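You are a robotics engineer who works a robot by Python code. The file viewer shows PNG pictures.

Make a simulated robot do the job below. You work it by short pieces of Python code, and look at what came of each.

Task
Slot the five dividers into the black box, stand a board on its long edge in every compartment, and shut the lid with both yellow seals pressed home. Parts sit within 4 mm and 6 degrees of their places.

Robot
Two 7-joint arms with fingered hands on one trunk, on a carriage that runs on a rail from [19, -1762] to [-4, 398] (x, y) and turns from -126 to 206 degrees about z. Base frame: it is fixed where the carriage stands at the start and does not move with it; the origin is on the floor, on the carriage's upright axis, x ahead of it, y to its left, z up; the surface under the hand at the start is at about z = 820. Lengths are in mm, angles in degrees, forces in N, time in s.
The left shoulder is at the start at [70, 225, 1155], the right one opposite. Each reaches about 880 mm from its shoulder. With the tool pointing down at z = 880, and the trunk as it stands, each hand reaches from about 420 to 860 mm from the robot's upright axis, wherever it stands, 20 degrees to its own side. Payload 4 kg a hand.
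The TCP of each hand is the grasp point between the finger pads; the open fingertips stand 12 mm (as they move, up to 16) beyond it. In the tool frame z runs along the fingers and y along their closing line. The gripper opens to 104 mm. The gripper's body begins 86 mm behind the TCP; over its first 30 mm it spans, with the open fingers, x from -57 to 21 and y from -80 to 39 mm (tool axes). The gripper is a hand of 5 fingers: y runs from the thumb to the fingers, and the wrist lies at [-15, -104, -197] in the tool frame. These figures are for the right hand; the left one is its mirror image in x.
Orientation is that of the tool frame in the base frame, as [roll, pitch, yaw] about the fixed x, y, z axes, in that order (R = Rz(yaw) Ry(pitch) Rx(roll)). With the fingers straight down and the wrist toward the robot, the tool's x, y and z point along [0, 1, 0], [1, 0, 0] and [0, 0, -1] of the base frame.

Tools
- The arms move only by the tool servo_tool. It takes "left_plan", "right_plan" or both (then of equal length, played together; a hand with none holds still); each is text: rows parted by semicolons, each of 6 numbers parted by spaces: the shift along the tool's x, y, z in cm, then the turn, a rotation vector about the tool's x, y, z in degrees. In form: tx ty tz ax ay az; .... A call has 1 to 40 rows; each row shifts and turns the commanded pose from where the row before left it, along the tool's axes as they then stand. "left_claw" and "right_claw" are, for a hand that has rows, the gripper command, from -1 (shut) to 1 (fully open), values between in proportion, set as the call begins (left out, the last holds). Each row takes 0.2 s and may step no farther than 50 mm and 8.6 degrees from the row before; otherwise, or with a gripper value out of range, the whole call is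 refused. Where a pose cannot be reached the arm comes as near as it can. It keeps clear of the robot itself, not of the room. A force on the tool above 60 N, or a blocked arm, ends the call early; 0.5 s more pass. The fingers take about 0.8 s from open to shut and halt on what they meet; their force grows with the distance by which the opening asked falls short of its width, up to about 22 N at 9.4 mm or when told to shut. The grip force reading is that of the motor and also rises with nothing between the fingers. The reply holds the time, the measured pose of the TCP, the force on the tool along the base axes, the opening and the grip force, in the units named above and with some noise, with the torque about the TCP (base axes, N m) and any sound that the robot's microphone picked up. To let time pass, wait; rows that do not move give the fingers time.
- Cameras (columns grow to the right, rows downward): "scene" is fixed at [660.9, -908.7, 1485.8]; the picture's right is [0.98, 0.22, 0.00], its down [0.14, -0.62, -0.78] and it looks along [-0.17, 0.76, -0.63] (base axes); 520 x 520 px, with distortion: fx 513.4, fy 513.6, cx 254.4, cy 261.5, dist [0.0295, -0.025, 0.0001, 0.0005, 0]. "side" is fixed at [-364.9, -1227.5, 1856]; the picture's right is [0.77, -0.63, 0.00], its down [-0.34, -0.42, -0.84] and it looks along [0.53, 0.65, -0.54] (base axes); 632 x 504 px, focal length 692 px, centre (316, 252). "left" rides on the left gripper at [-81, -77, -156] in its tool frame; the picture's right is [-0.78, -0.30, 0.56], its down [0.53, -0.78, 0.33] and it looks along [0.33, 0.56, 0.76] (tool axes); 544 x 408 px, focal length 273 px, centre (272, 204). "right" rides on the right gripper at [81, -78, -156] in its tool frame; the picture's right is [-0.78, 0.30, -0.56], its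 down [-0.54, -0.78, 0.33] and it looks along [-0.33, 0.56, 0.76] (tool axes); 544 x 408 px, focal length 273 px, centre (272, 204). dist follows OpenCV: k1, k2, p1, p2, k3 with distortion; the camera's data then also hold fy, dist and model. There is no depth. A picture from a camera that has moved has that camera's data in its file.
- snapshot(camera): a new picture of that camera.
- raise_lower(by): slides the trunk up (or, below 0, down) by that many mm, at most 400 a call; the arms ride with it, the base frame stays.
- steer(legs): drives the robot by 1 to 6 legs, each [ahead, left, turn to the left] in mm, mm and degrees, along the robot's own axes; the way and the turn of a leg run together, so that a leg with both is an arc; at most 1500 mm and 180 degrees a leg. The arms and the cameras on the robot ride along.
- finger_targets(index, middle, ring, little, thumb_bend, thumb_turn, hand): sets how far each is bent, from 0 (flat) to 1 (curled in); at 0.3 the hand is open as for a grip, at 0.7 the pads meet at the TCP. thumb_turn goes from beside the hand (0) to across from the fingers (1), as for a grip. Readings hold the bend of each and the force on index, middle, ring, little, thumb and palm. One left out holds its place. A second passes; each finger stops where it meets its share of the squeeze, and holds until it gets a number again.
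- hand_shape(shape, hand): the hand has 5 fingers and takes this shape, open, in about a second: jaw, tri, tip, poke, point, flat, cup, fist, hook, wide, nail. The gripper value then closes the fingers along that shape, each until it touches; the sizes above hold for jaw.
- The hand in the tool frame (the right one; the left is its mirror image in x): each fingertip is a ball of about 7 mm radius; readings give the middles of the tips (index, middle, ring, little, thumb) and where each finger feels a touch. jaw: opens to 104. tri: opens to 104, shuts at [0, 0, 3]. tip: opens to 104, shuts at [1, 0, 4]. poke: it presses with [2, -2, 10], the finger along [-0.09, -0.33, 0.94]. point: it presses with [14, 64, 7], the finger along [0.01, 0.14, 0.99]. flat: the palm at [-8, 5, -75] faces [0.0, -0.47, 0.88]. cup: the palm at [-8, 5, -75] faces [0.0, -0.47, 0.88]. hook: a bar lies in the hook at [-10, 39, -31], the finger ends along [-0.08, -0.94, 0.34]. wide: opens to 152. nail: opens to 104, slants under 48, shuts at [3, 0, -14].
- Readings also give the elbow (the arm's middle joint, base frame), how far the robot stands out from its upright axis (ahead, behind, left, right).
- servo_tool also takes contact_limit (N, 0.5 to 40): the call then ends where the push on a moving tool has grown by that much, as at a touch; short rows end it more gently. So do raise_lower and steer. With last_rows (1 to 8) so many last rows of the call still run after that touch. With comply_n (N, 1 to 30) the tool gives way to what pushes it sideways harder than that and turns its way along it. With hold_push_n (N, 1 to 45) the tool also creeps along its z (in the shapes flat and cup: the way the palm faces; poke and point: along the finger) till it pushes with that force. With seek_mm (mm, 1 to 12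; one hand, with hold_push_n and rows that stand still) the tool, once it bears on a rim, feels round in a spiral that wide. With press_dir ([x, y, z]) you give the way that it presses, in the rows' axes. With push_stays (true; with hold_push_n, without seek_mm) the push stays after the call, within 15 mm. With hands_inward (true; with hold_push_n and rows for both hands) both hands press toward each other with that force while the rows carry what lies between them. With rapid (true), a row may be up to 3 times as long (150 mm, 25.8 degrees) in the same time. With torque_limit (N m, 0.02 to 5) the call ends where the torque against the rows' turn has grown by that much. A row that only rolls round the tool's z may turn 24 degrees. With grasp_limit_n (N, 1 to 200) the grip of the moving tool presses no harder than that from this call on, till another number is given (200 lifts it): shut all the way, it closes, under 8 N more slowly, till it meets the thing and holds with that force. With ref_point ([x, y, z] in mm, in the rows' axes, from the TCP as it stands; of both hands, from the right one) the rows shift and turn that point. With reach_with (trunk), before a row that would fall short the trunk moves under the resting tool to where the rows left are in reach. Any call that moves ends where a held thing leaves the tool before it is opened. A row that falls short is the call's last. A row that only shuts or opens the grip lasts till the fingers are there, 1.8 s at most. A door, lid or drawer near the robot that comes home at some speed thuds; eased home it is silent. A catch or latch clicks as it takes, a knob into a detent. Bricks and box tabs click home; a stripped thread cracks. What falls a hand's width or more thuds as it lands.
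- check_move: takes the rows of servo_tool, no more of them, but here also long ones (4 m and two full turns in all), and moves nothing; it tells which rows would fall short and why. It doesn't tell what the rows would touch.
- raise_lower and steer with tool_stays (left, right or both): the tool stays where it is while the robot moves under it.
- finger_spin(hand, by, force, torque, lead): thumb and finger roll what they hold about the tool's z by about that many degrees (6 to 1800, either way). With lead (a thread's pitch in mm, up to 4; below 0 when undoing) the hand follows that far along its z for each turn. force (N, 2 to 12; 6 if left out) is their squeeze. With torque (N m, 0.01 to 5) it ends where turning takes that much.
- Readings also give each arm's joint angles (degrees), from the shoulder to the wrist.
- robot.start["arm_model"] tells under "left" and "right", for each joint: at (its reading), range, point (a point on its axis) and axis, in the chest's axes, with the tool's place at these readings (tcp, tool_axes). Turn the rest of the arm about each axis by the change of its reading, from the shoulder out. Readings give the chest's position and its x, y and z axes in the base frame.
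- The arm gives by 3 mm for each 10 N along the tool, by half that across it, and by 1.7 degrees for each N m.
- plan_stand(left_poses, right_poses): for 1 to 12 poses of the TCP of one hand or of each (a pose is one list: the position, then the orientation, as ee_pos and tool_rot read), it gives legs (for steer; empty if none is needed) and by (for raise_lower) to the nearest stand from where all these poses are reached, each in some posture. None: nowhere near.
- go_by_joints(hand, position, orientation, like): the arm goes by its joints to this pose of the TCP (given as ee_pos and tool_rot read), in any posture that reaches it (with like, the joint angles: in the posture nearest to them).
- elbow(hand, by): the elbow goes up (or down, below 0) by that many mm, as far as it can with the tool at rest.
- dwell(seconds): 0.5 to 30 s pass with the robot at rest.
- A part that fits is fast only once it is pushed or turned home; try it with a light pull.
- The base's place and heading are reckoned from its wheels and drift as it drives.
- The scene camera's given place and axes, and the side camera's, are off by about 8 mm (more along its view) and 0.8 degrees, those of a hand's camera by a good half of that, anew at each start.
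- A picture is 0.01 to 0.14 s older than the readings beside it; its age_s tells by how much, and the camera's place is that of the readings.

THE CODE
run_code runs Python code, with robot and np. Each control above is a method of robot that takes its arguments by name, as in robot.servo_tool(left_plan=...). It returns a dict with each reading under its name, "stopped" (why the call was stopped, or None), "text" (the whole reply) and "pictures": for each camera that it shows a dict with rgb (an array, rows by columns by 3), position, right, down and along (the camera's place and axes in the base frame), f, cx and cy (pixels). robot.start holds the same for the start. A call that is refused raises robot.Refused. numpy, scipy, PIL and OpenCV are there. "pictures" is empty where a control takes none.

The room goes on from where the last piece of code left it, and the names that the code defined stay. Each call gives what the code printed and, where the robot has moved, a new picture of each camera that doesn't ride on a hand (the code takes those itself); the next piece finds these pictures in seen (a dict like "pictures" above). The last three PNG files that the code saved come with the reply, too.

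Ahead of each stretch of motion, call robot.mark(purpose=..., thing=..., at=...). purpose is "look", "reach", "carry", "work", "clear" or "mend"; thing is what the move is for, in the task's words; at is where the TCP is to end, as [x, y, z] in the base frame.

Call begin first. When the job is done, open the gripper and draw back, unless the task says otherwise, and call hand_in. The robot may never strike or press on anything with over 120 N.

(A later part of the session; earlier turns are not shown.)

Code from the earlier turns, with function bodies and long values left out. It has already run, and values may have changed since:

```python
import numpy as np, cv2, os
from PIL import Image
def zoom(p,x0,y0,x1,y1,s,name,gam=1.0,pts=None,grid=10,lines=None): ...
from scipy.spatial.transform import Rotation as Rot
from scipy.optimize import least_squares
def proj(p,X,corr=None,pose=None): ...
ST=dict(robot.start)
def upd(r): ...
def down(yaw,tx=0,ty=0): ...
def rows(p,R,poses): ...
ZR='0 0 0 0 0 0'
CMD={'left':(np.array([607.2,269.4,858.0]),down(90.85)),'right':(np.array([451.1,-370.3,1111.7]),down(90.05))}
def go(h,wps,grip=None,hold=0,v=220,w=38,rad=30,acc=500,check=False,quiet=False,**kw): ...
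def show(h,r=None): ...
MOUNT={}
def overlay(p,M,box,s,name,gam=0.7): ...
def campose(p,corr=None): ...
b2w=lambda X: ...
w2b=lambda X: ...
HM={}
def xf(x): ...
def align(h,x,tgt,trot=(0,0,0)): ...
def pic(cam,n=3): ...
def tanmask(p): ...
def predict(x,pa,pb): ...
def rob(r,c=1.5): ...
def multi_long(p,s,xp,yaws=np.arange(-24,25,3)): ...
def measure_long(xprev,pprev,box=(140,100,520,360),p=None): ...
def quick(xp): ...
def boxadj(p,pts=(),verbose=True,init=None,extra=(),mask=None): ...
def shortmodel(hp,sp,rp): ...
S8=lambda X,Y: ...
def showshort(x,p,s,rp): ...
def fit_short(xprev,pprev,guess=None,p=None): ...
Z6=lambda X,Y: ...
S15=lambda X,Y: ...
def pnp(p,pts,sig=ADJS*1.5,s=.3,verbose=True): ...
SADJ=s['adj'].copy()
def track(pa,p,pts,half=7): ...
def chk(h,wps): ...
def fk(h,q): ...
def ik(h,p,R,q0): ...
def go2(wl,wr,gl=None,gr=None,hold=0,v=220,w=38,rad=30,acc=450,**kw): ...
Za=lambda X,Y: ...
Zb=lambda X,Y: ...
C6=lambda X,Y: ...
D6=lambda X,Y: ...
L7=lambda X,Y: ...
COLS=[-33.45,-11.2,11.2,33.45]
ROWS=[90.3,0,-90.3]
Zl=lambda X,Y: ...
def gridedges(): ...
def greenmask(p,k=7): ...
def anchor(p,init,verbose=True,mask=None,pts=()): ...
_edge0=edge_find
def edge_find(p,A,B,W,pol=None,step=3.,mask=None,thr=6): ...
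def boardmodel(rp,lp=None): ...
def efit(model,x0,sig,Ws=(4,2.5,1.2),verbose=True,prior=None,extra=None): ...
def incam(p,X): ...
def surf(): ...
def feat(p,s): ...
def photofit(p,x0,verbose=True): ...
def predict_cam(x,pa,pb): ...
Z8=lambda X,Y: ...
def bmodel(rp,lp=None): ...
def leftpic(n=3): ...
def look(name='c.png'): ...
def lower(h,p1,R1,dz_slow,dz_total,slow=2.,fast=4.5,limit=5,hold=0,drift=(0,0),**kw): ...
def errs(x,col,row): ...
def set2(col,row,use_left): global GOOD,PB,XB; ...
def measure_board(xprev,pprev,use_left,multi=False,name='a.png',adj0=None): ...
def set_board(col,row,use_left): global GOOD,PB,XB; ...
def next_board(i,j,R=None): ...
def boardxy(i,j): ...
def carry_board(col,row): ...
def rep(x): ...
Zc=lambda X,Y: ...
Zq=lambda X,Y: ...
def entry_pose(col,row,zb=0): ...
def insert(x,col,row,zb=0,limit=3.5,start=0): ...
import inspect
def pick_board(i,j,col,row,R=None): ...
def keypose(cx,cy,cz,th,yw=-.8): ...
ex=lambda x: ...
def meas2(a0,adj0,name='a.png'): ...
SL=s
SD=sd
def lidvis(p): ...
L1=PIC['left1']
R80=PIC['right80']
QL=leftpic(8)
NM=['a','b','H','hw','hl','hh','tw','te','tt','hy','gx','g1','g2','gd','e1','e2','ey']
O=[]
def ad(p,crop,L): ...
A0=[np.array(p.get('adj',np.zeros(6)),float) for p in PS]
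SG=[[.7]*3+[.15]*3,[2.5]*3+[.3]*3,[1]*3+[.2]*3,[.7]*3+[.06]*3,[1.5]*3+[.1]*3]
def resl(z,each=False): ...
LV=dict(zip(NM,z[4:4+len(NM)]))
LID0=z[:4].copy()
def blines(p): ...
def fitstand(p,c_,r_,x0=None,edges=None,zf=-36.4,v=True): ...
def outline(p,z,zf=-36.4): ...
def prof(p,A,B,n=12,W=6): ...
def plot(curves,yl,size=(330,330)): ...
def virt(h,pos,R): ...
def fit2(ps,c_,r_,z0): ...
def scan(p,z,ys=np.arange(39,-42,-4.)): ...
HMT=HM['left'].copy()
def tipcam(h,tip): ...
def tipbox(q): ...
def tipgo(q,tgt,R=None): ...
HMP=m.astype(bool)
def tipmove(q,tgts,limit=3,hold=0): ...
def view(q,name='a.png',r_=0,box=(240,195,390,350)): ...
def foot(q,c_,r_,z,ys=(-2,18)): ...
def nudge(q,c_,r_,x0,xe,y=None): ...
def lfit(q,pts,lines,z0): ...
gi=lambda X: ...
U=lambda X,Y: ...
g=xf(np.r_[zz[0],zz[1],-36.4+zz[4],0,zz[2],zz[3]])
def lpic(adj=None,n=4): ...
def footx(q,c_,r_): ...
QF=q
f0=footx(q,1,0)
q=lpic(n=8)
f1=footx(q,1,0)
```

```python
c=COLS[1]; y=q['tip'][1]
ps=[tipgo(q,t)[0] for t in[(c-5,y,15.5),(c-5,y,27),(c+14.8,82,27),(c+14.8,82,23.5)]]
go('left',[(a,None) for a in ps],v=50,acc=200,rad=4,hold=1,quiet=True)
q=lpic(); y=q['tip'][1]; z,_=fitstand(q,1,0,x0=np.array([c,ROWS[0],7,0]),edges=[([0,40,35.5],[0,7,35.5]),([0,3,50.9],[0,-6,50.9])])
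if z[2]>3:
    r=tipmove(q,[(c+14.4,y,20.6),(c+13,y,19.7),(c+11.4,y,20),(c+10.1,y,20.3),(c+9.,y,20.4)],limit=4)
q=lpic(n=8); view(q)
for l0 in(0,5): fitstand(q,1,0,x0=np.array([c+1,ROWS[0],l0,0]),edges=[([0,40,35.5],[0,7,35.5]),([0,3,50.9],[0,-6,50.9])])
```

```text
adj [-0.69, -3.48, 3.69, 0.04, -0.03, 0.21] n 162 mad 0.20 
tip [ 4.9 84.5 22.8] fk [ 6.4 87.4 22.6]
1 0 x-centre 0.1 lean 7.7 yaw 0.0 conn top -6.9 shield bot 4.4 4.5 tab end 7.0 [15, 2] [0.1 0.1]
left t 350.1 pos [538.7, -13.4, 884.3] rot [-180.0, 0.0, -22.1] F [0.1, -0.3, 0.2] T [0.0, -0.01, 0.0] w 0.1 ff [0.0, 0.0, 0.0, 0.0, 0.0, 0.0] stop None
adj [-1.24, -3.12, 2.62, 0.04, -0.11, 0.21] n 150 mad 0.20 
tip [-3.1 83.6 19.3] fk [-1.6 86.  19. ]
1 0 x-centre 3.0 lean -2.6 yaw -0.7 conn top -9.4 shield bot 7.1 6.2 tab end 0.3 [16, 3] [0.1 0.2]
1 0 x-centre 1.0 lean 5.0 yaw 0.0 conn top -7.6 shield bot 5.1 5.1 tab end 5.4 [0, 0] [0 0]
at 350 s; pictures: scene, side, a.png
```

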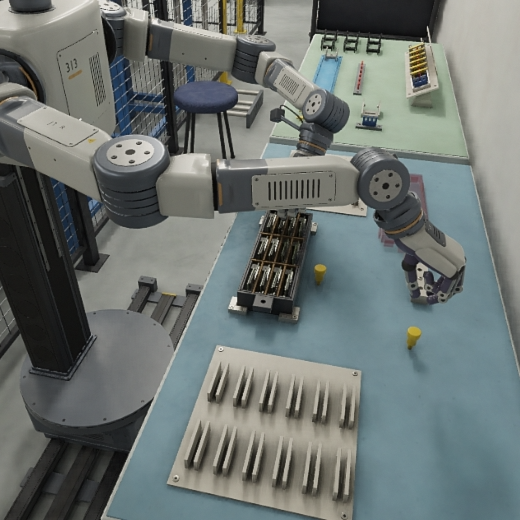

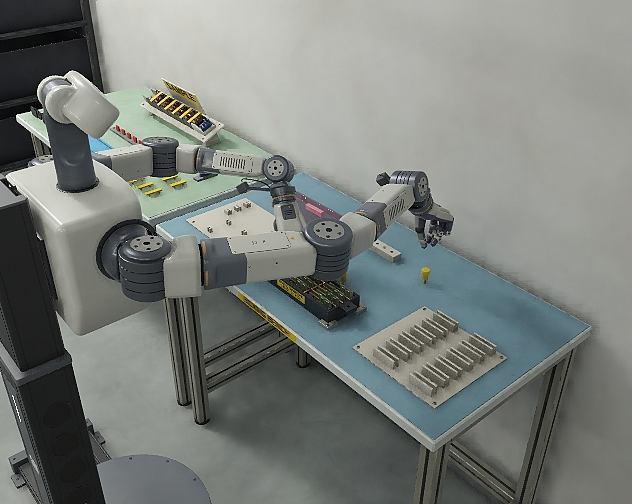

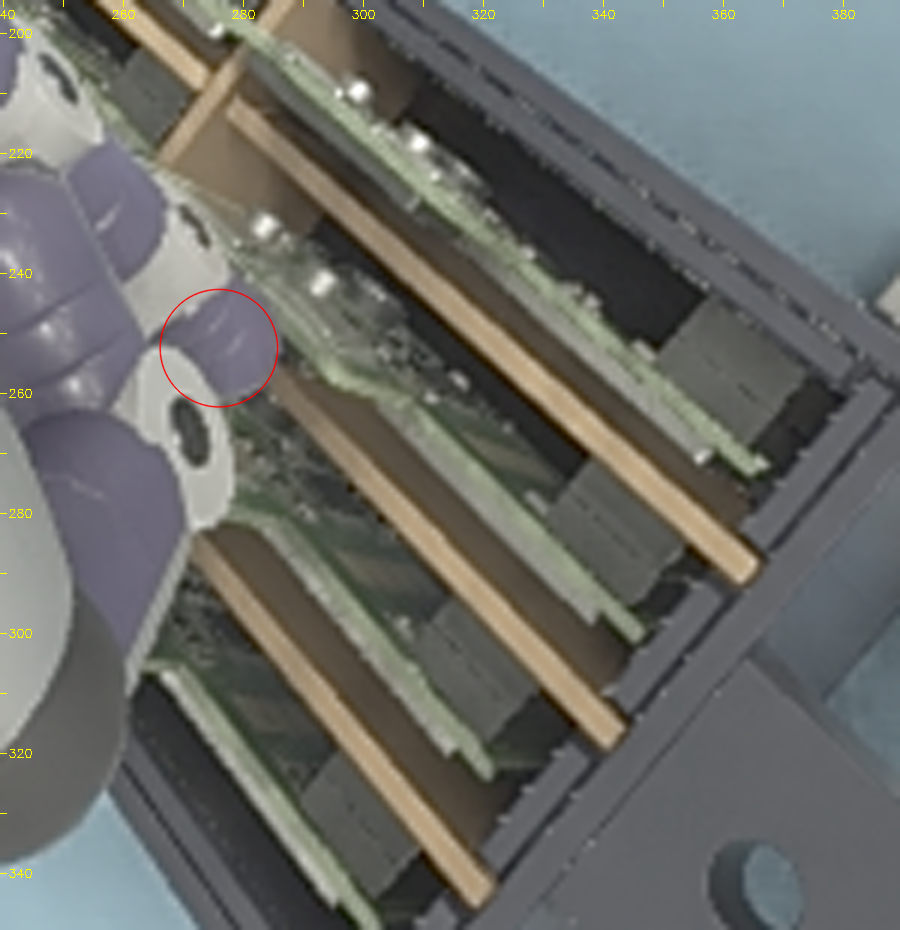

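```python
a=tipgo(q,(c+9,y,38))[0]; t=b2w([85,85,65]); robot.mark(purpose='reach',thing='lid',at=[788,170,862])
go('left',[(a,None),(t,down(5))],v=180,acc=400,rad=10,hold=1)
q=pic('left',12); sv=HM['left']; HM['left']=HMP; anchor(q,QF['adj']); HM['left']=sv; M=[]
for r_ in range(3):
    for c_ in range(4):
        z,m=fitstand(q,c_,r_,x0=np.array([COLS[c_]+3,ROWS[r_],-2.5,-.7])); M+=m
overlay(q,M,(280,30,544,330),4,'a.png',.6);
```

```text
left t 352.0 pos [624.7, -11.2, 926.3] rot [-180.0, 0.2, 4.8] F [-0.4, 0.5, 0.9] T [0.0, 0.0, 0.01] w 0.1 ff [0.0, 0.1, 0.2, 0.0, 0.0, 0.1] stop None
adj [1.22, -4.32, 2.54, -0.05, -0.11, 0.14] n 383 mad 0.30 
0 0 x-centre 5.0 lean -4.4 yaw -1.1 conn top -8.1 shield bot 9.2 7.8 tab end 0.3 [18, 2, 19] [0.1 0.1 0.1]
1 0 x-centre 2.3 lean -0.6 yaw -0.3 conn top -9.3 shield bot 6.2 5.9 tab end 1.5 [17, 2, 18] [0.1 0.2 0.1]
2 0 x-centre 0.9 lean 0.1 yaw -1.3 conn top -9.7 shield bot 5.5 3.9 tab end -0.0 [16, 2, 17] [0.1 0.2 0.2]
3 0 x-centre 2.7 lean -2.6 yaw 0.1 conn top -10.2 shield bot 6.3 6.3 tab end 0.4 [15, 2, 16] [0.1 0.1 0.1]
0 1 x-centre 4.9 lean -3.7 yaw -0.7 conn top -8.1 shield bot 8.9 8.0 tab end 1.1 [11, 2, 12] [0.1 0.2 0. ]
1 1 x-centre 4.4 lean -4.5 yaw -1.0 conn top -8.9 shield bot 8.4 7.3 tab end -0.3 [11, 2, 11] [0.  0.1 0.1]
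2 1 x-centre 4.1 lean -4.0 yaw 0.3 conn top -9.7 shield bot 7.4 7.8 tab end 0.8 [10, 2, 11] [0.1 0.1 0.1]
3 1 x-centre 4.5 lean -4.9 yaw 0.3 conn top -9.8 shield bot 7.7 8.1 tab end 0.4 [10, 2, 11] [0.1 0.5 0.2]
0 2 x-centre 4.4 lean -3.6 yaw -2.2 conn top -7.7 shield bot 9.3 6.6 tab end -0.5 [7, 2, 8] [0.1 0.2 0.2]
1 2 x-centre 4.6 lean -3.8 yaw 0.1 conn top -8.9 shield bot 8.1 8.2 tab end 1.3 [7, 2, 8] [0.1 0.  0.1]
2 2 x-centre 1.8 lean -1.7 yaw -1.9 conn top -9.4 shield bot 6.6 4.4 tab end -1.1 [7, 2, 8] [0.1 0.1 0.1]
3 2 x-centre 0.6 lean 0.4 yaw -1.3 conn top -9.8 shield bot 5.2 3.6 tab end 0.0 [7, 2, 8] [0.2 0.1 0.2]
at 352 s; pictures: scene, side, a.png
```

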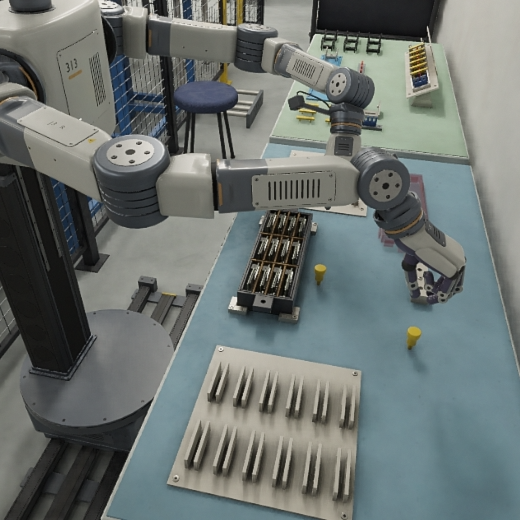

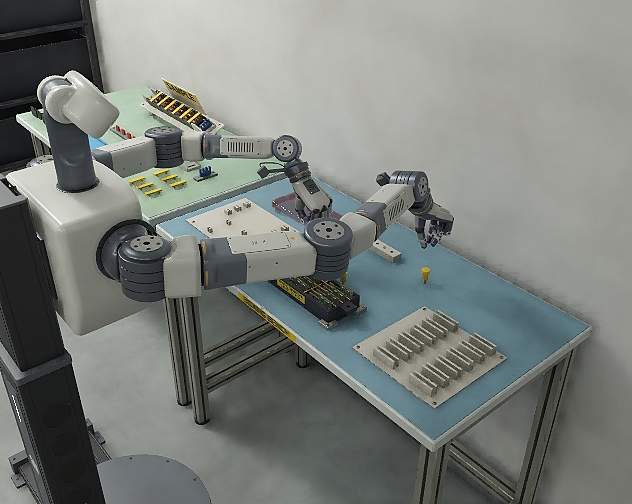

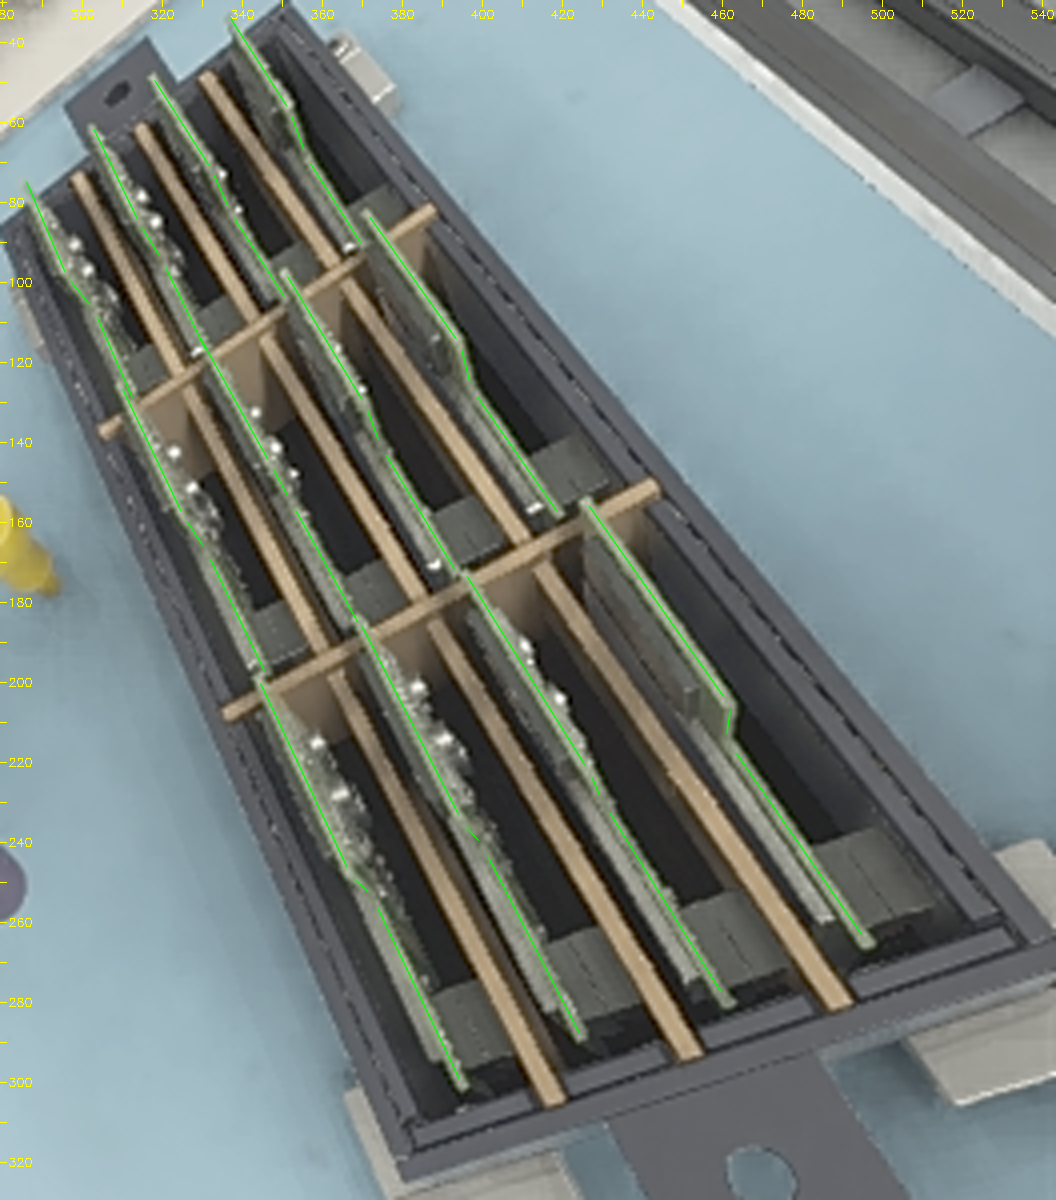

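```python
upd(robot.hand_shape(shape='tri',hand='left'))
RL=down(92.2); robot.mark(purpose='reach',thing='lid',at=[788,170,862])
go('left',[([770,160,935],None if False else down(85)),([788,170,895],RL)],grip=30,v=230,w=45,acc=420,rad=35,hold=1)
q=pic('left',8); QH=q; print(ST['left_fingertips']); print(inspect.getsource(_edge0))
def lidedges(V=LV):
    a,b,H,hw,hl,hh,tw,te,tt,gx,g1,g2,gd=[V[k] for k in['a','b','H','hw','hl','hh','tw','te','tt','gx','g1','g2','gd']]
    return [([a,b,H],[a,-b,H]),([-a,b,0],[-a,g2,0]),([-a,g1,0],[-a,-g1,0]),([-a,-g2,0],[-a,-b,0]),([-a,b,H],[-a,-b,H]),([a,-b,H],[-a,-b,H]),([a,b,H],[-a,b,H]),
      ([-gx,g1,-gd],[-gx,g2,-gd]),([-gx,-g1,-gd],[-gx,-g2,-gd]),([tw,-b,tt],[tw,-te,tt]),([-tw,-b,0],[-tw,-te,0]),([tw,-te,tt],[-tw,-te,tt]),
      ([hw,hl,hh],[hw,-hl,hh]),([-hw,hl,H],[-hw,-hl,H]),([hw,-hl,hh],[-hw,-hl,hh]),([-hw,-hl,hh],[-hw,-hl,H]),([-hw,hl,hh],[-hw,hl,H])]
LX0=np.r_[w2b(LID0[:3]),0,0,LID0[3]-.49]
q['adj']=np.array([-.5,-3.5,1.5,-.1,0,.25]); g=xf(LX0)
zoom(q,0,0,544,408,2,'a.png',.9,grid=0,lines=[proj(q,[g(A),g(B)]) for A,B in lidedges()]);
```

```text
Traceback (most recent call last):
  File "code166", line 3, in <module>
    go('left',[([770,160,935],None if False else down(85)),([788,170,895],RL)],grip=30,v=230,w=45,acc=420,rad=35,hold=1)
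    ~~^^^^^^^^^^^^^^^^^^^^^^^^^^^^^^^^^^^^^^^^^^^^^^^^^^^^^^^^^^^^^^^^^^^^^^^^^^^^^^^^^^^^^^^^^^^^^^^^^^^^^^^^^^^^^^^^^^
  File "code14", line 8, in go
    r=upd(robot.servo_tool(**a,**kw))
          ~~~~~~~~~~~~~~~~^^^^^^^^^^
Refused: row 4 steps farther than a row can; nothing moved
at 353 s; pictures: scene, side
```

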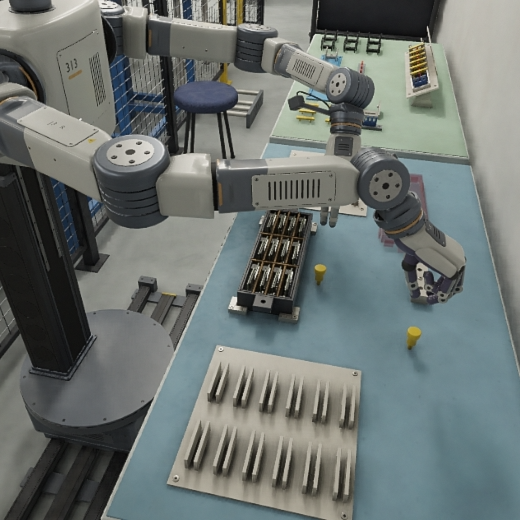

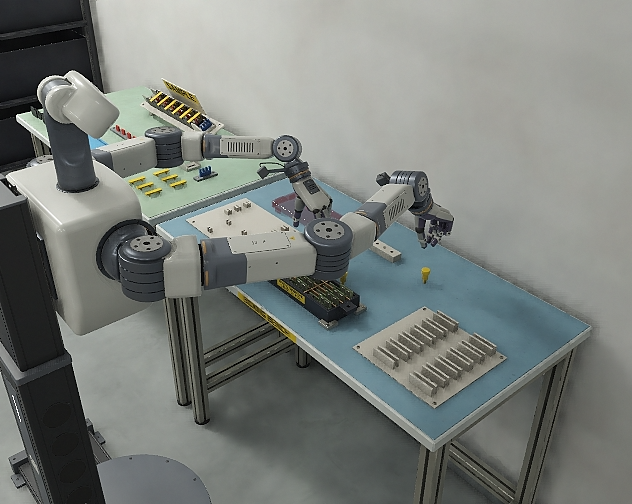

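```python
go('left',[([770,160,935],down(85)),([788,170,895],RL)],grip=30,v=230,w=40,acc=420,rad=35,hold=1)
q=pic('left',8); QH=q; print(ST['left_fingertips'])
def lidedges(V=LV):
    a,b,H,hw,hl,hh,tw,te,tt,gx,g1,g2,gd=[V[k] for k in['a','b','H','hw','hl','hh','tw','te','tt','gx','g1','g2','gd']]
    return [([a,b,H],[a,-b,H]),([-a,b,0],[-a,g2,0]),([-a,g1,0],[-a,-g1,0]),([-a,-g2,0],[-a,-b,0]),([-a,b,H],[-a,-b,H]),([a,-b,H],[-a,-b,H]),([a,b,H],[-a,b,H]),
      ([-gx,g1,-gd],[-gx,g2,-gd]),([-gx,-g1,-gd],[-gx,-g2,-gd]),([tw,-b,tt],[tw,-te,tt]),([-tw,-b,0],[-tw,-te,0]),([tw,-te,tt],[-tw,-te,tt]),
      ([hw,hl,hh],[hw,-hl,hh]),([-hw,hl,H],[-hw,-hl,H]),([hw,-hl,hh],[-hw,-hl,hh]),([-hw,-hl,hh],[-hw,-hl,H]),([-hw,hl,hh],[-hw,hl,H])]
LX0=np.r_[w2b(LID0[:3]),0,0,LID0[3]-.49]
q['adj']=np.array([-.5,-3.5,1.5,-.1,0,.25]); g=xf(LX0)
zoom(q,0,0,544,408,2,'a.png',.9,grid=0,lines=[proj(q,[g(A),g(B)]) for A,B in lidedges()]);
```

```text
left t 356.3 pos [792.2, 171.0, 894.0] rot [-179.6, -0.1, 91.9] F [0.1, -0.1, 0.4] T [0.04, -0.05, -0.01] w 30.6 ff [0.0, 0.0, 0.0, 0.1, 0.1, 0.0] stop None
[[-8.6, 22.3, 3.8], [8.3, 21.6, 3.9], [25.6, -7.3, -54.9], [36.1, -8.3, -62.4], [-0.4, -23.0, 3.5]]
at 356 s; pictures: scene, side, a.png
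```

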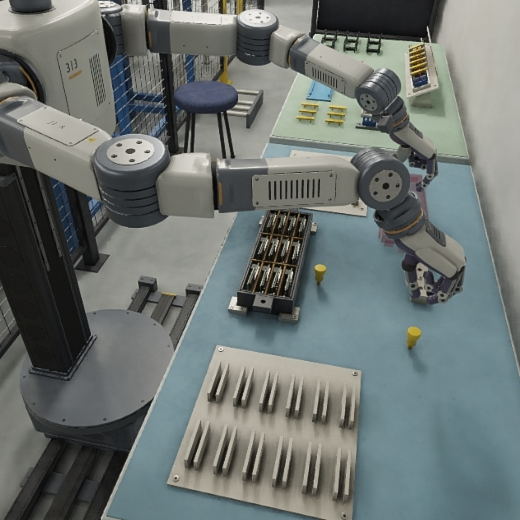

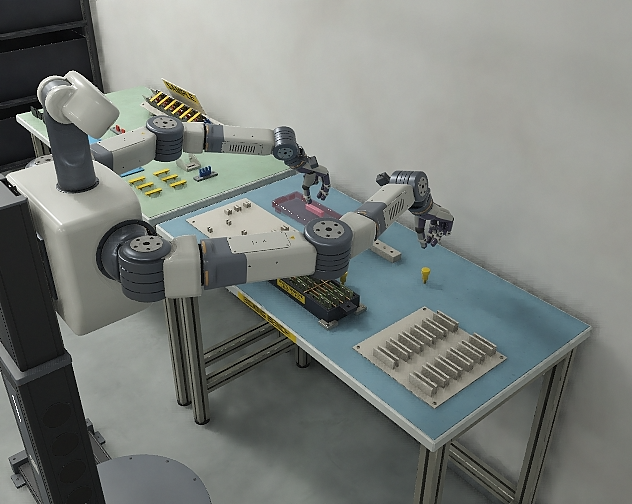

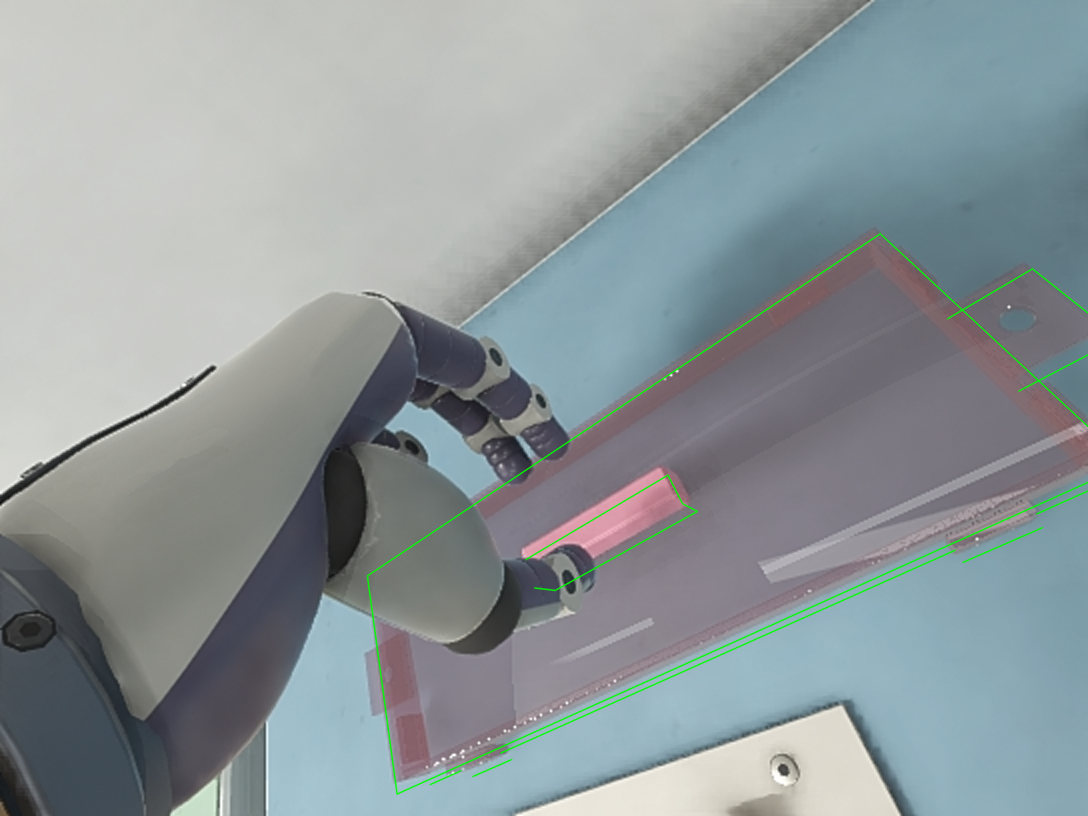

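```python
zoom(q,420,100,544,290,6,'a.png',1.0); zoom(q,170,290,280,408,8,'b.png',1.); zoom(q,250,220,360,300,9,'c.png',1.);
```

```text
at 356 s; pictures: a.png, b.png, c.png
```

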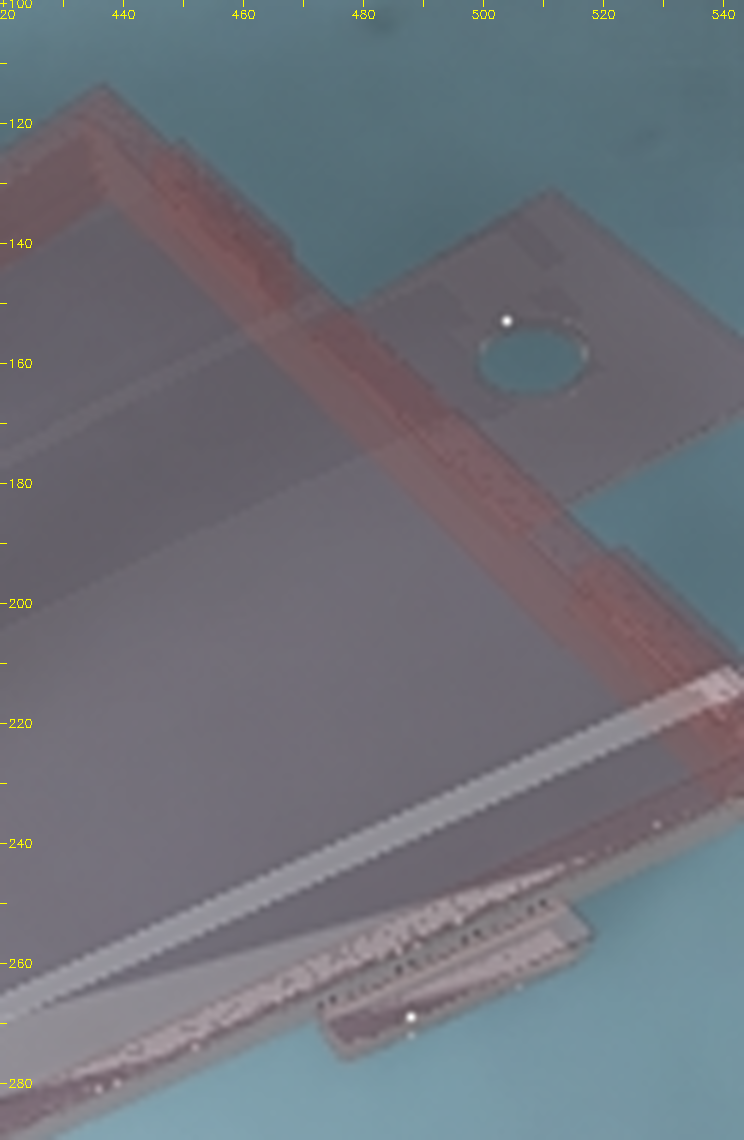

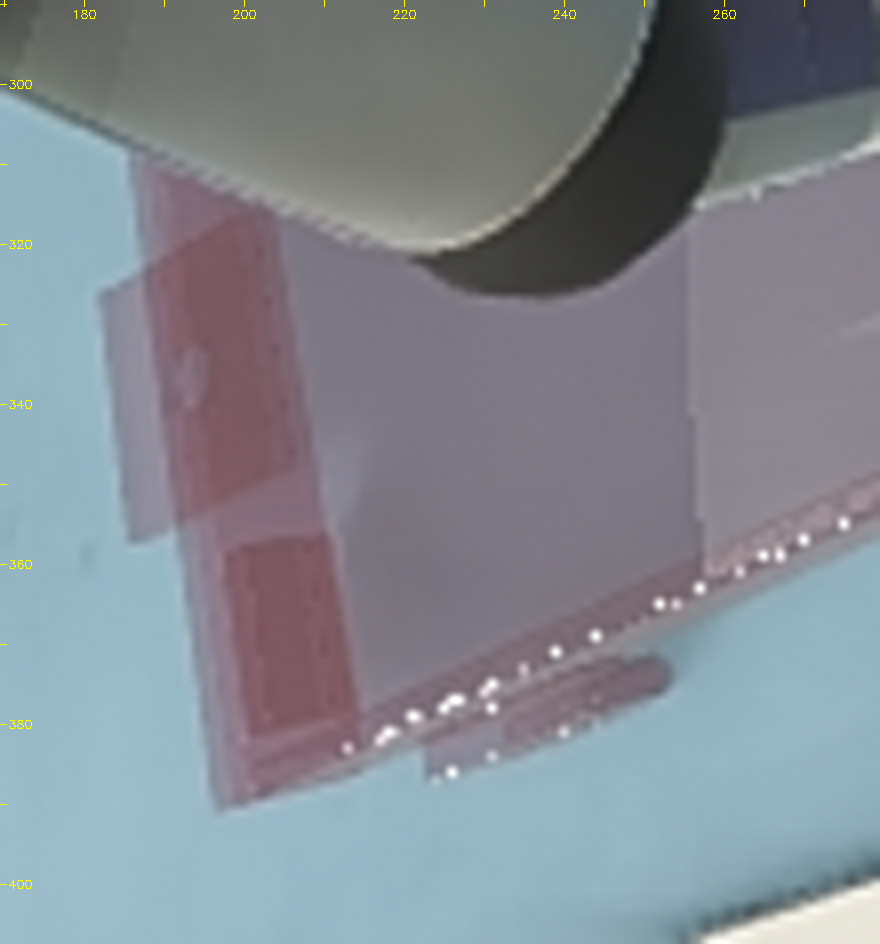

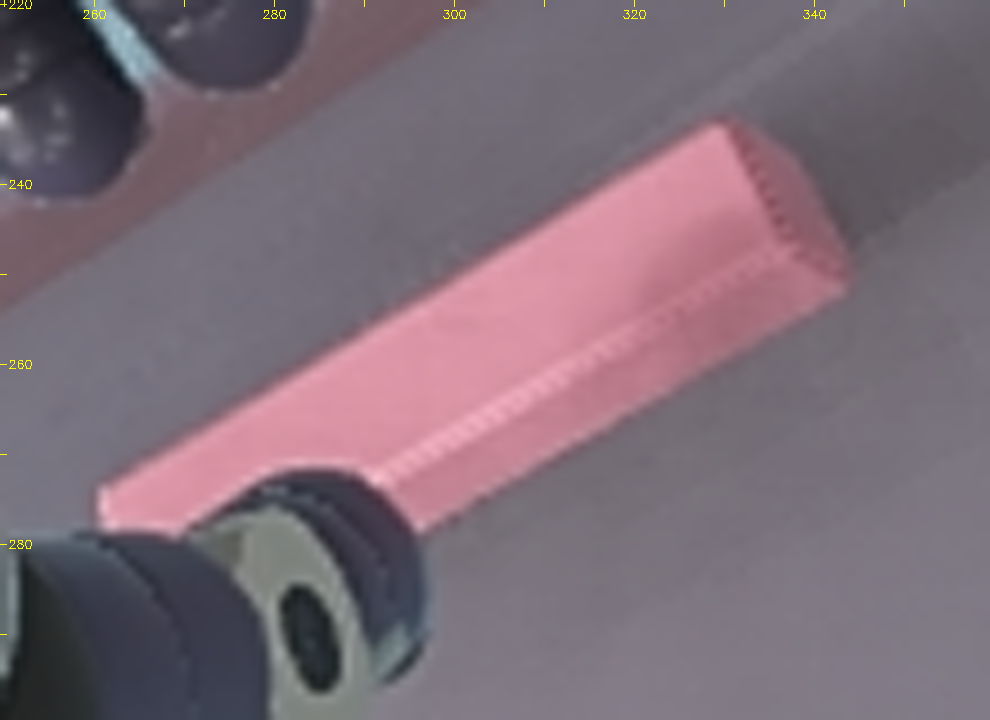

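```python
ad(QH,(420,100,6),[('a,-b,H',103,82),('tw,-te,tt',552,186),('0,-hy,tt/2',532,360),('-gx,-g2,-gd',595,940),('-gx,-g1,-gd',345,1062)])
ad(QH,(170,290,8),[('-a,b,H',216,812),('tw,te,tt',98,292),('-tw,te,tt',131,544),('0,hy,tt/2',190,376),('-gx,g2,-gd',430,785),('-gx,g1,-gd',676,686)])
ad(QH,(250,220,9),[('hw,-hl,hh',725,117),('-hw,-hl,H',853,283),('-hw,-hl,hh',785,245),('hw,hl,hh',96,489),('hw,-hl,H',800,152)])
PS=[QL,L1,R80,SL,SD,QH]; A0=A0[:5]+[np.array([-.5,-3.5,1.5,-.1,0,.25])]; SG=SG[:5]+[[4]*3+[.4]*3]
z0=np.r_[LID0,[LV[k] for k in NM],np.ravel(A0)]
so=least_squares(resl,z0); z=so.x; LV.update(dict(zip(NM,z[4:4+len(NM)]))); LID0=z[:4].copy(); LX0=np.r_[w2b(LID0[:3]),0,0,LID0[3]-.49]
print(np.round(z[:4],2),{k:round(float(v),1) for k,v in LV.items()}); QH['adj']=z[-6:]; print(QH['adj'])
print([(e,np.round(r,1).tolist()) for (p,e,_),r in zip(O,resl(z,True)) if p is QH])
PINL=tipcam('left',[0,-.5,3.7])+np.array([-1,-4,1.5])
def pinchw(q,h='left'): t,R=campose(q); return t+R@PINL
RLid=Rot.from_euler('z',LID0[3],degrees=True); print('pinch in lid frame',RLid.inv().apply(pinchw(QH)-LID0[:3]))
Rc=Rot.from_matrix(campose(QH)[1])*MOUNT['left'][1].inv(); print((RLid.inv()*Rc).as_euler('xyz',degrees=True))
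```

```text
[788.5 170.4 828.7   2.2] {'a': 51.0, 'b': 143.3, 'H': 19.9, 'hw': 6.2, 'hl': 34.4, 'hh': 35.6, 'tw': 16.2, 'te': 171.6, 'tt': 2.7, 'hy': 157.7, 'gx': 55.2, 'g1': 98.3, 'g2': 122.9, 'gd': 6.1, 'e1': 24.4, 'e2': 44.2, 'ey': 147.8}
[ 1.7  0.1 -0.   0.  -0.2  0.1]
[('a,-b,H', [-0.2, -0.3]), ('tw,-te,tt', [0.0, -0.2]), ('0,-hy,tt/2', [0.2, 0.0]), ('-gx,-g2,-gd', [-1.5, 2.5]), ('-gx,-g1,-gd', [-0.1, -0.1]), ('-a,b,H', [-0.1, 0.1]), ('tw,te,tt', [0.2, -0.0]), ('-tw,te,tt', [-0.2, 0.2]), ('0,hy,tt/2', [0.2, -0.1]), ('-gx,g2,-gd', [10.3, -3.7]), ('-gx,g1,-gd', [-0.7, -0.0]), ('hw,-hl,hh', [0.1, -0.2]), ('-hw,-hl,H', [0.9, -0.1]), ('-hw,-hl,hh', [0.7, -0.1]), ('hw,hl,hh', [0.1, 0.5]), ('hw,-hl,H', [-0.3, 0.7])]
pinch in lid frame [ 2.7 -0.6 64.3]
[-179.7   -0.6   89.6]
at 356 s; pictures: none, as the robot has not moved
```

```python
d=RLid.apply(np.array([0,0,29.6])-RLid.inv().apply(pinchw(QH)-LID0[:3])); tp=CMD['left'][0]+d; print(d)
go('left',[(tp,None)],v=70,acc=200,grip=24)
q=pic('left',4)
def lidfit(q,x0,mask=None,Ws=(4,2.5,1.5),sig=(3,3,2,1,1,1),E=None):
    E=LE if E is None else E
    def model(x):
        g=xf(x); return [(q,g(A),g(B),pol,HMT if mask is None else mask,w) for A,B,pol,w in E]
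    return efit(model,x0,sig,Ws=Ws,verbose=False),model
V=LV; RED=[1,-.5,-.5]
LE=[([V['a'],-V['b']+3,V['H']],[V['a'],20,V['H']]),([-V['a'],V['g1']-3,0],[-V['a'],-V['g1']+3,0]),([-V['a']+2,V['b'],V['H']],[-18,V['b'],V['H']]),
    ([V['tw'],-V['te']+2,V['tt']],[V['tw'],-V['b']-6,V['tt']]),([-V['tw'],-V['b']-6,0],[-V['tw'],-V['te']+10,0]),([-5,-V['te'],V['tt']],[V['tw']-2,-V['te'],V['tt']]),([-V['tw']+2,V['te'],V['tt']],[V['tw']-2,V['te'],V['tt']]),
    ([V['hw'],-V['hl']+1,V['hh']],[V['hw'],-16,V['hh']]),([-V['hw'],-10,V['H']],[-V['hw'],-V['hl']+1,V['H']])]
LE=[(A,B,[-v for v in RED],1) for A,B in LE]
for sg in(1,-1):
    LE_=[(A,B,[sg*v for v in RED],w) for A,B,_,w in LE]; x,model=lidfit(QH,LX0,E=LE_); print(sg,np.round(x-LX0,1),[(len(r),round(float(np.median(r)),1)) if len(r) else 0 for r in efit.res])
q['adj']=QH['adj']; g=xf(LX0); zoom(q,160,100,544,408,3,'a.png',.9,grid=0,lines=[proj(q,[g(A),g(B)]) for A,B in lidedges(LV)]); print(RLid.inv().apply(pinchw(q)-LID0[:3]))
```

```text
[ -2.7   0.5 -34.7]
left t 357.8 pos [786.6, 170.1, 859.1] rot [-179.8, -0.1, 91.8] F [0.0, 0.0, 1.4] T [0.01, 0.02, -0.02] w 24.0 ff [0.1, 0.0, 0.0, 0.0, 0.5, 0.1] stop None
1 [-0.1 -0.3 -0.1  0.3  0.2  0.2] [(57, 0.1), (79, 0.0), (12, -0.0), (11, -0.0), (5, -0.7), (10, 0.0), (9, 0.0), (7, -0.0), (9, 0.0)]
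-1 [-0.1 -0.4 -0.1  0.3  0.3  0.2] [(56, 0.2), (78, 0.0), (12, -0.1), (11, -0.2), (7, -0.7), (10, -0.0), (9, 0.1), (7, -0.0), (9, 0.0)]
[-1.7 -1.8 27.5]
at 358 s; pictures: scene, side, a.png
```

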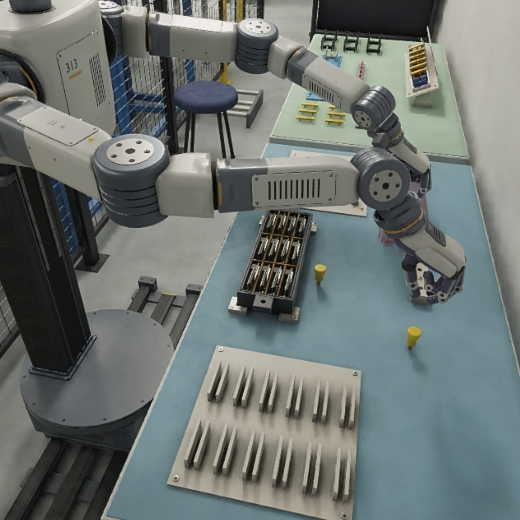

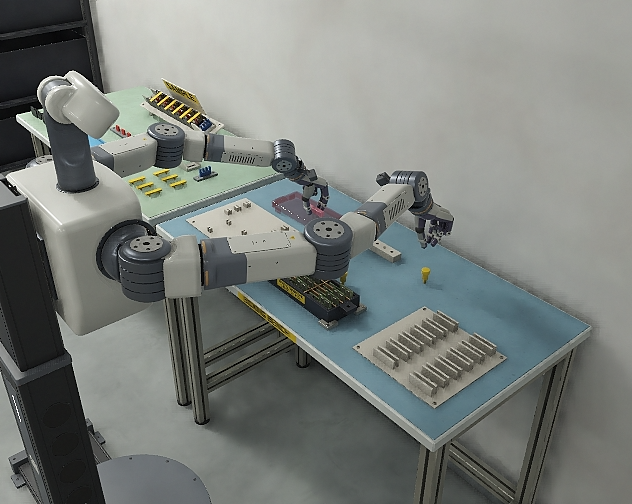

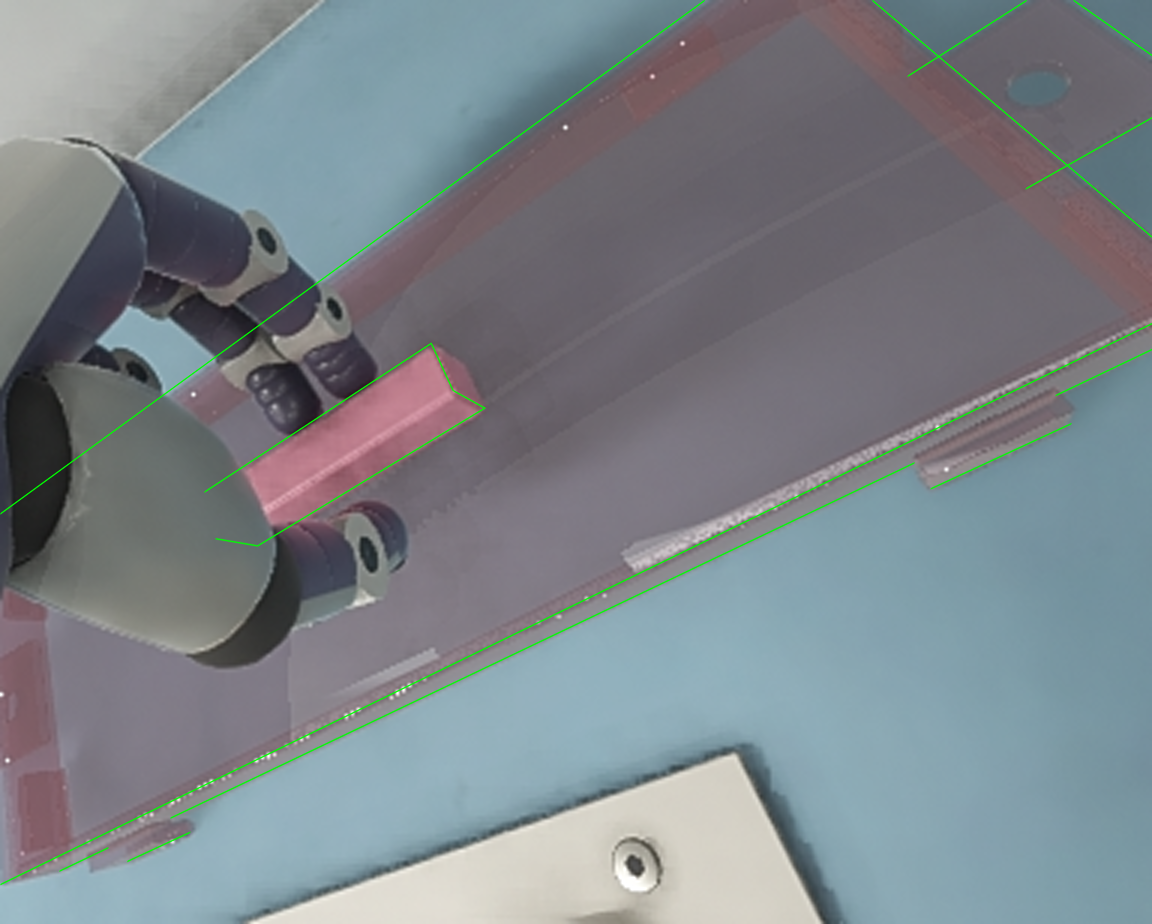

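```python
p0,R0=CMD['left']; p1=p0+[.8,1.3,1.3]
r=upd(robot.servo_tool(left_plan='; '.join(rows(p0,R0,[(p1,R0)])+[ZR,ZR]),left_claw=-1,grasp_limit_n=14)); CMD['left']=(p1,R0); show('left',r)
print(ST['left_fingertips'])
q=pic('left',4); q['adj']=QH['adj']; x,model=lidfit(q,LX0); print(np.round(x-LX0,1),[len(r) for r in efit.res]); print('pinch',Rot.from_euler('xyz',x[3:],degrees=True).inv().apply(w2b(pinchw(q))-x[:3]))
QG,XG=q,x; overlay(q,model(x),(160,60,544,408),3,'a.png',.9);
```

```text
left t 358.9 pos [787.2, 170.7, 859.9] rot [-179.8, -0.1, 91.8] F [0.3, 0.3, 0.1] T [0.0, 0.0, 0.01] w 10.0 ff [4.7, 4.7, 0.0, 0.1, 10.2, 0.0] stop None
[[-8.8, 12.5, 4.6], [7.7, 11.5, 3.7], [24.3, -6.4, -57.1], [35.8, -8.6, -63.4], [-0.1, -13.0, 3.3]]
[-1.3  0.5 -1.1  0.1  0.2  0.1] [60, 89, 13, 13, 8, 10, 8, 4, 9]
pinch [ 0.4 -0.6 28.8]
at 359 s; pictures: scene, side, a.png
```

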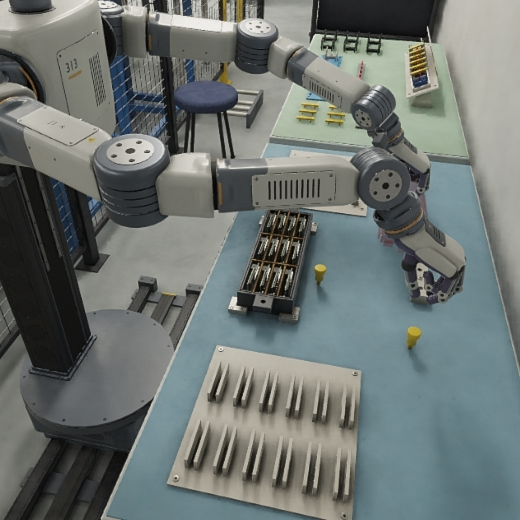

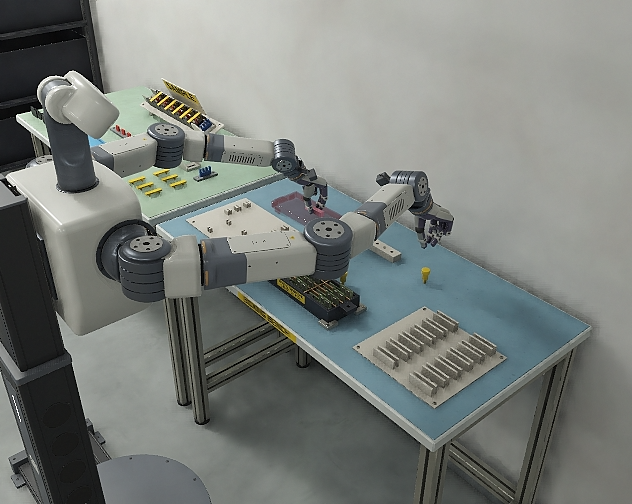

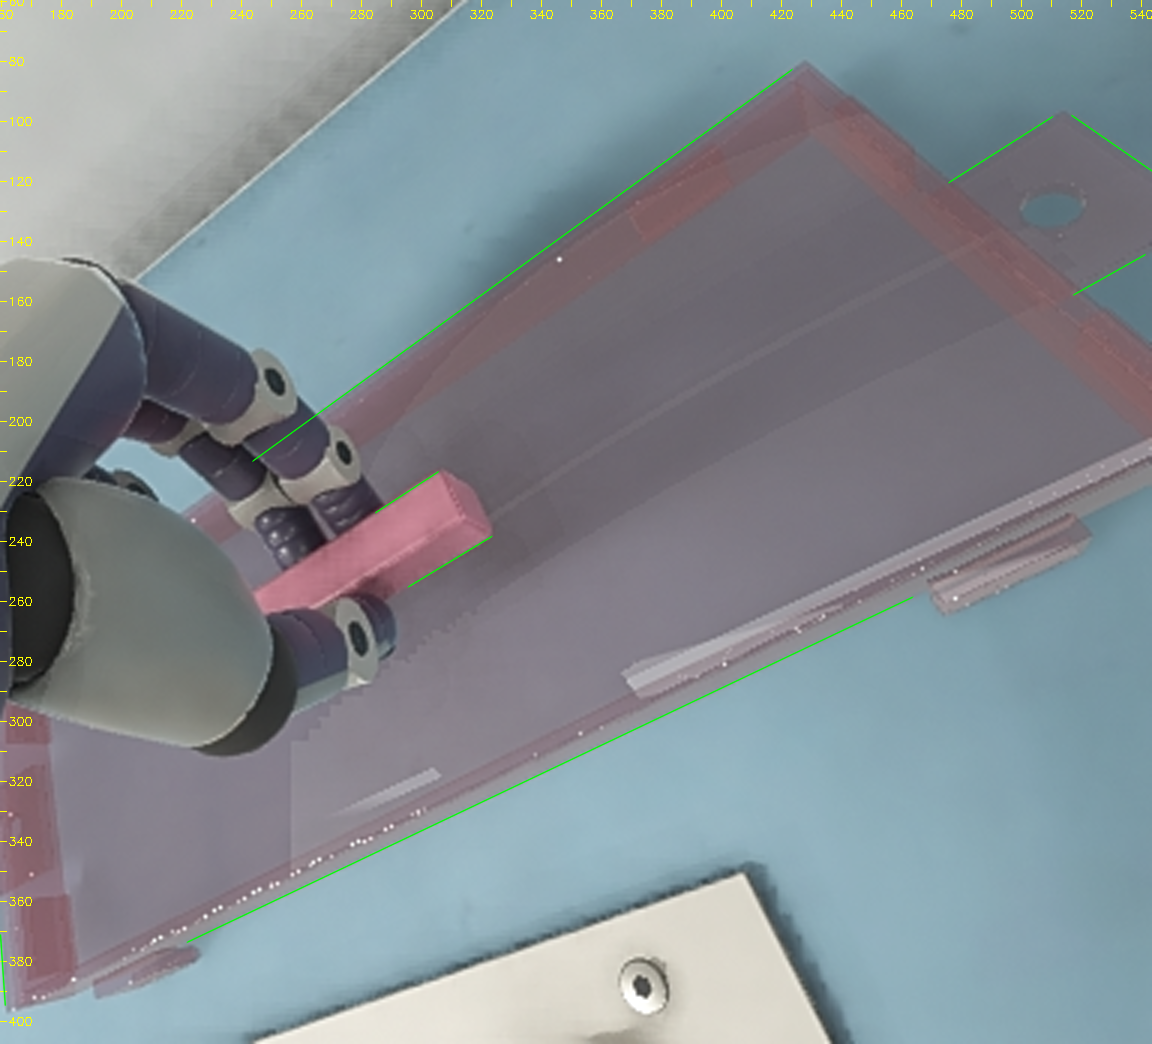

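```python
c0,R0=CMD['left']; RB=Rot.from_euler('z',-XG[5],degrees=True)*R0; t=b2w([0,0,0])
robot.mark(purpose='carry',thing='lid',at=[t[0],t[1],894])
go('left',[([c0[0],c0[1],945],None),([t[0]-.5,t[1],945],RB),([t[0]-.5,t[1],930],None)],v=170,acc=250,rad=35,hold=2)
q=pic('left',8); q['adj']=np.array([-.5,-3.5,1.5,-.1,0,.25]); xp=predict_cam(XG,QG,q); print(np.round(xp,1)); g=xf(xp)
zoom(q,120,40,544,408,3,'a.png',.8,grid=0,lines=[proj(q,[g(A),g(B)]) for A,B in lidedges(LV)]); zoom(q,120,40,544,408,3,'b.png',.8)
s=pic('scene',8); s['adj']=SADJ; zoom(s,220,180,330,320,7,'c.png',.7);
```

```text
left t 363.1 pos [540.0, -96.0, 927.2] rot [-179.8, 0.0, 90.0] F [-0.4, -0.2, -2.2] T [0.0, 0.01, 0.01] w 7.9 ff [6.5, 6.1, 0.0, 0.0, 12.5, 0.0] stop None
[ 2.6 -1.1 34.8  0.1  0.3 -0.1]
at 363 s; pictures: scene, side, a.png, b.png, c.png
```

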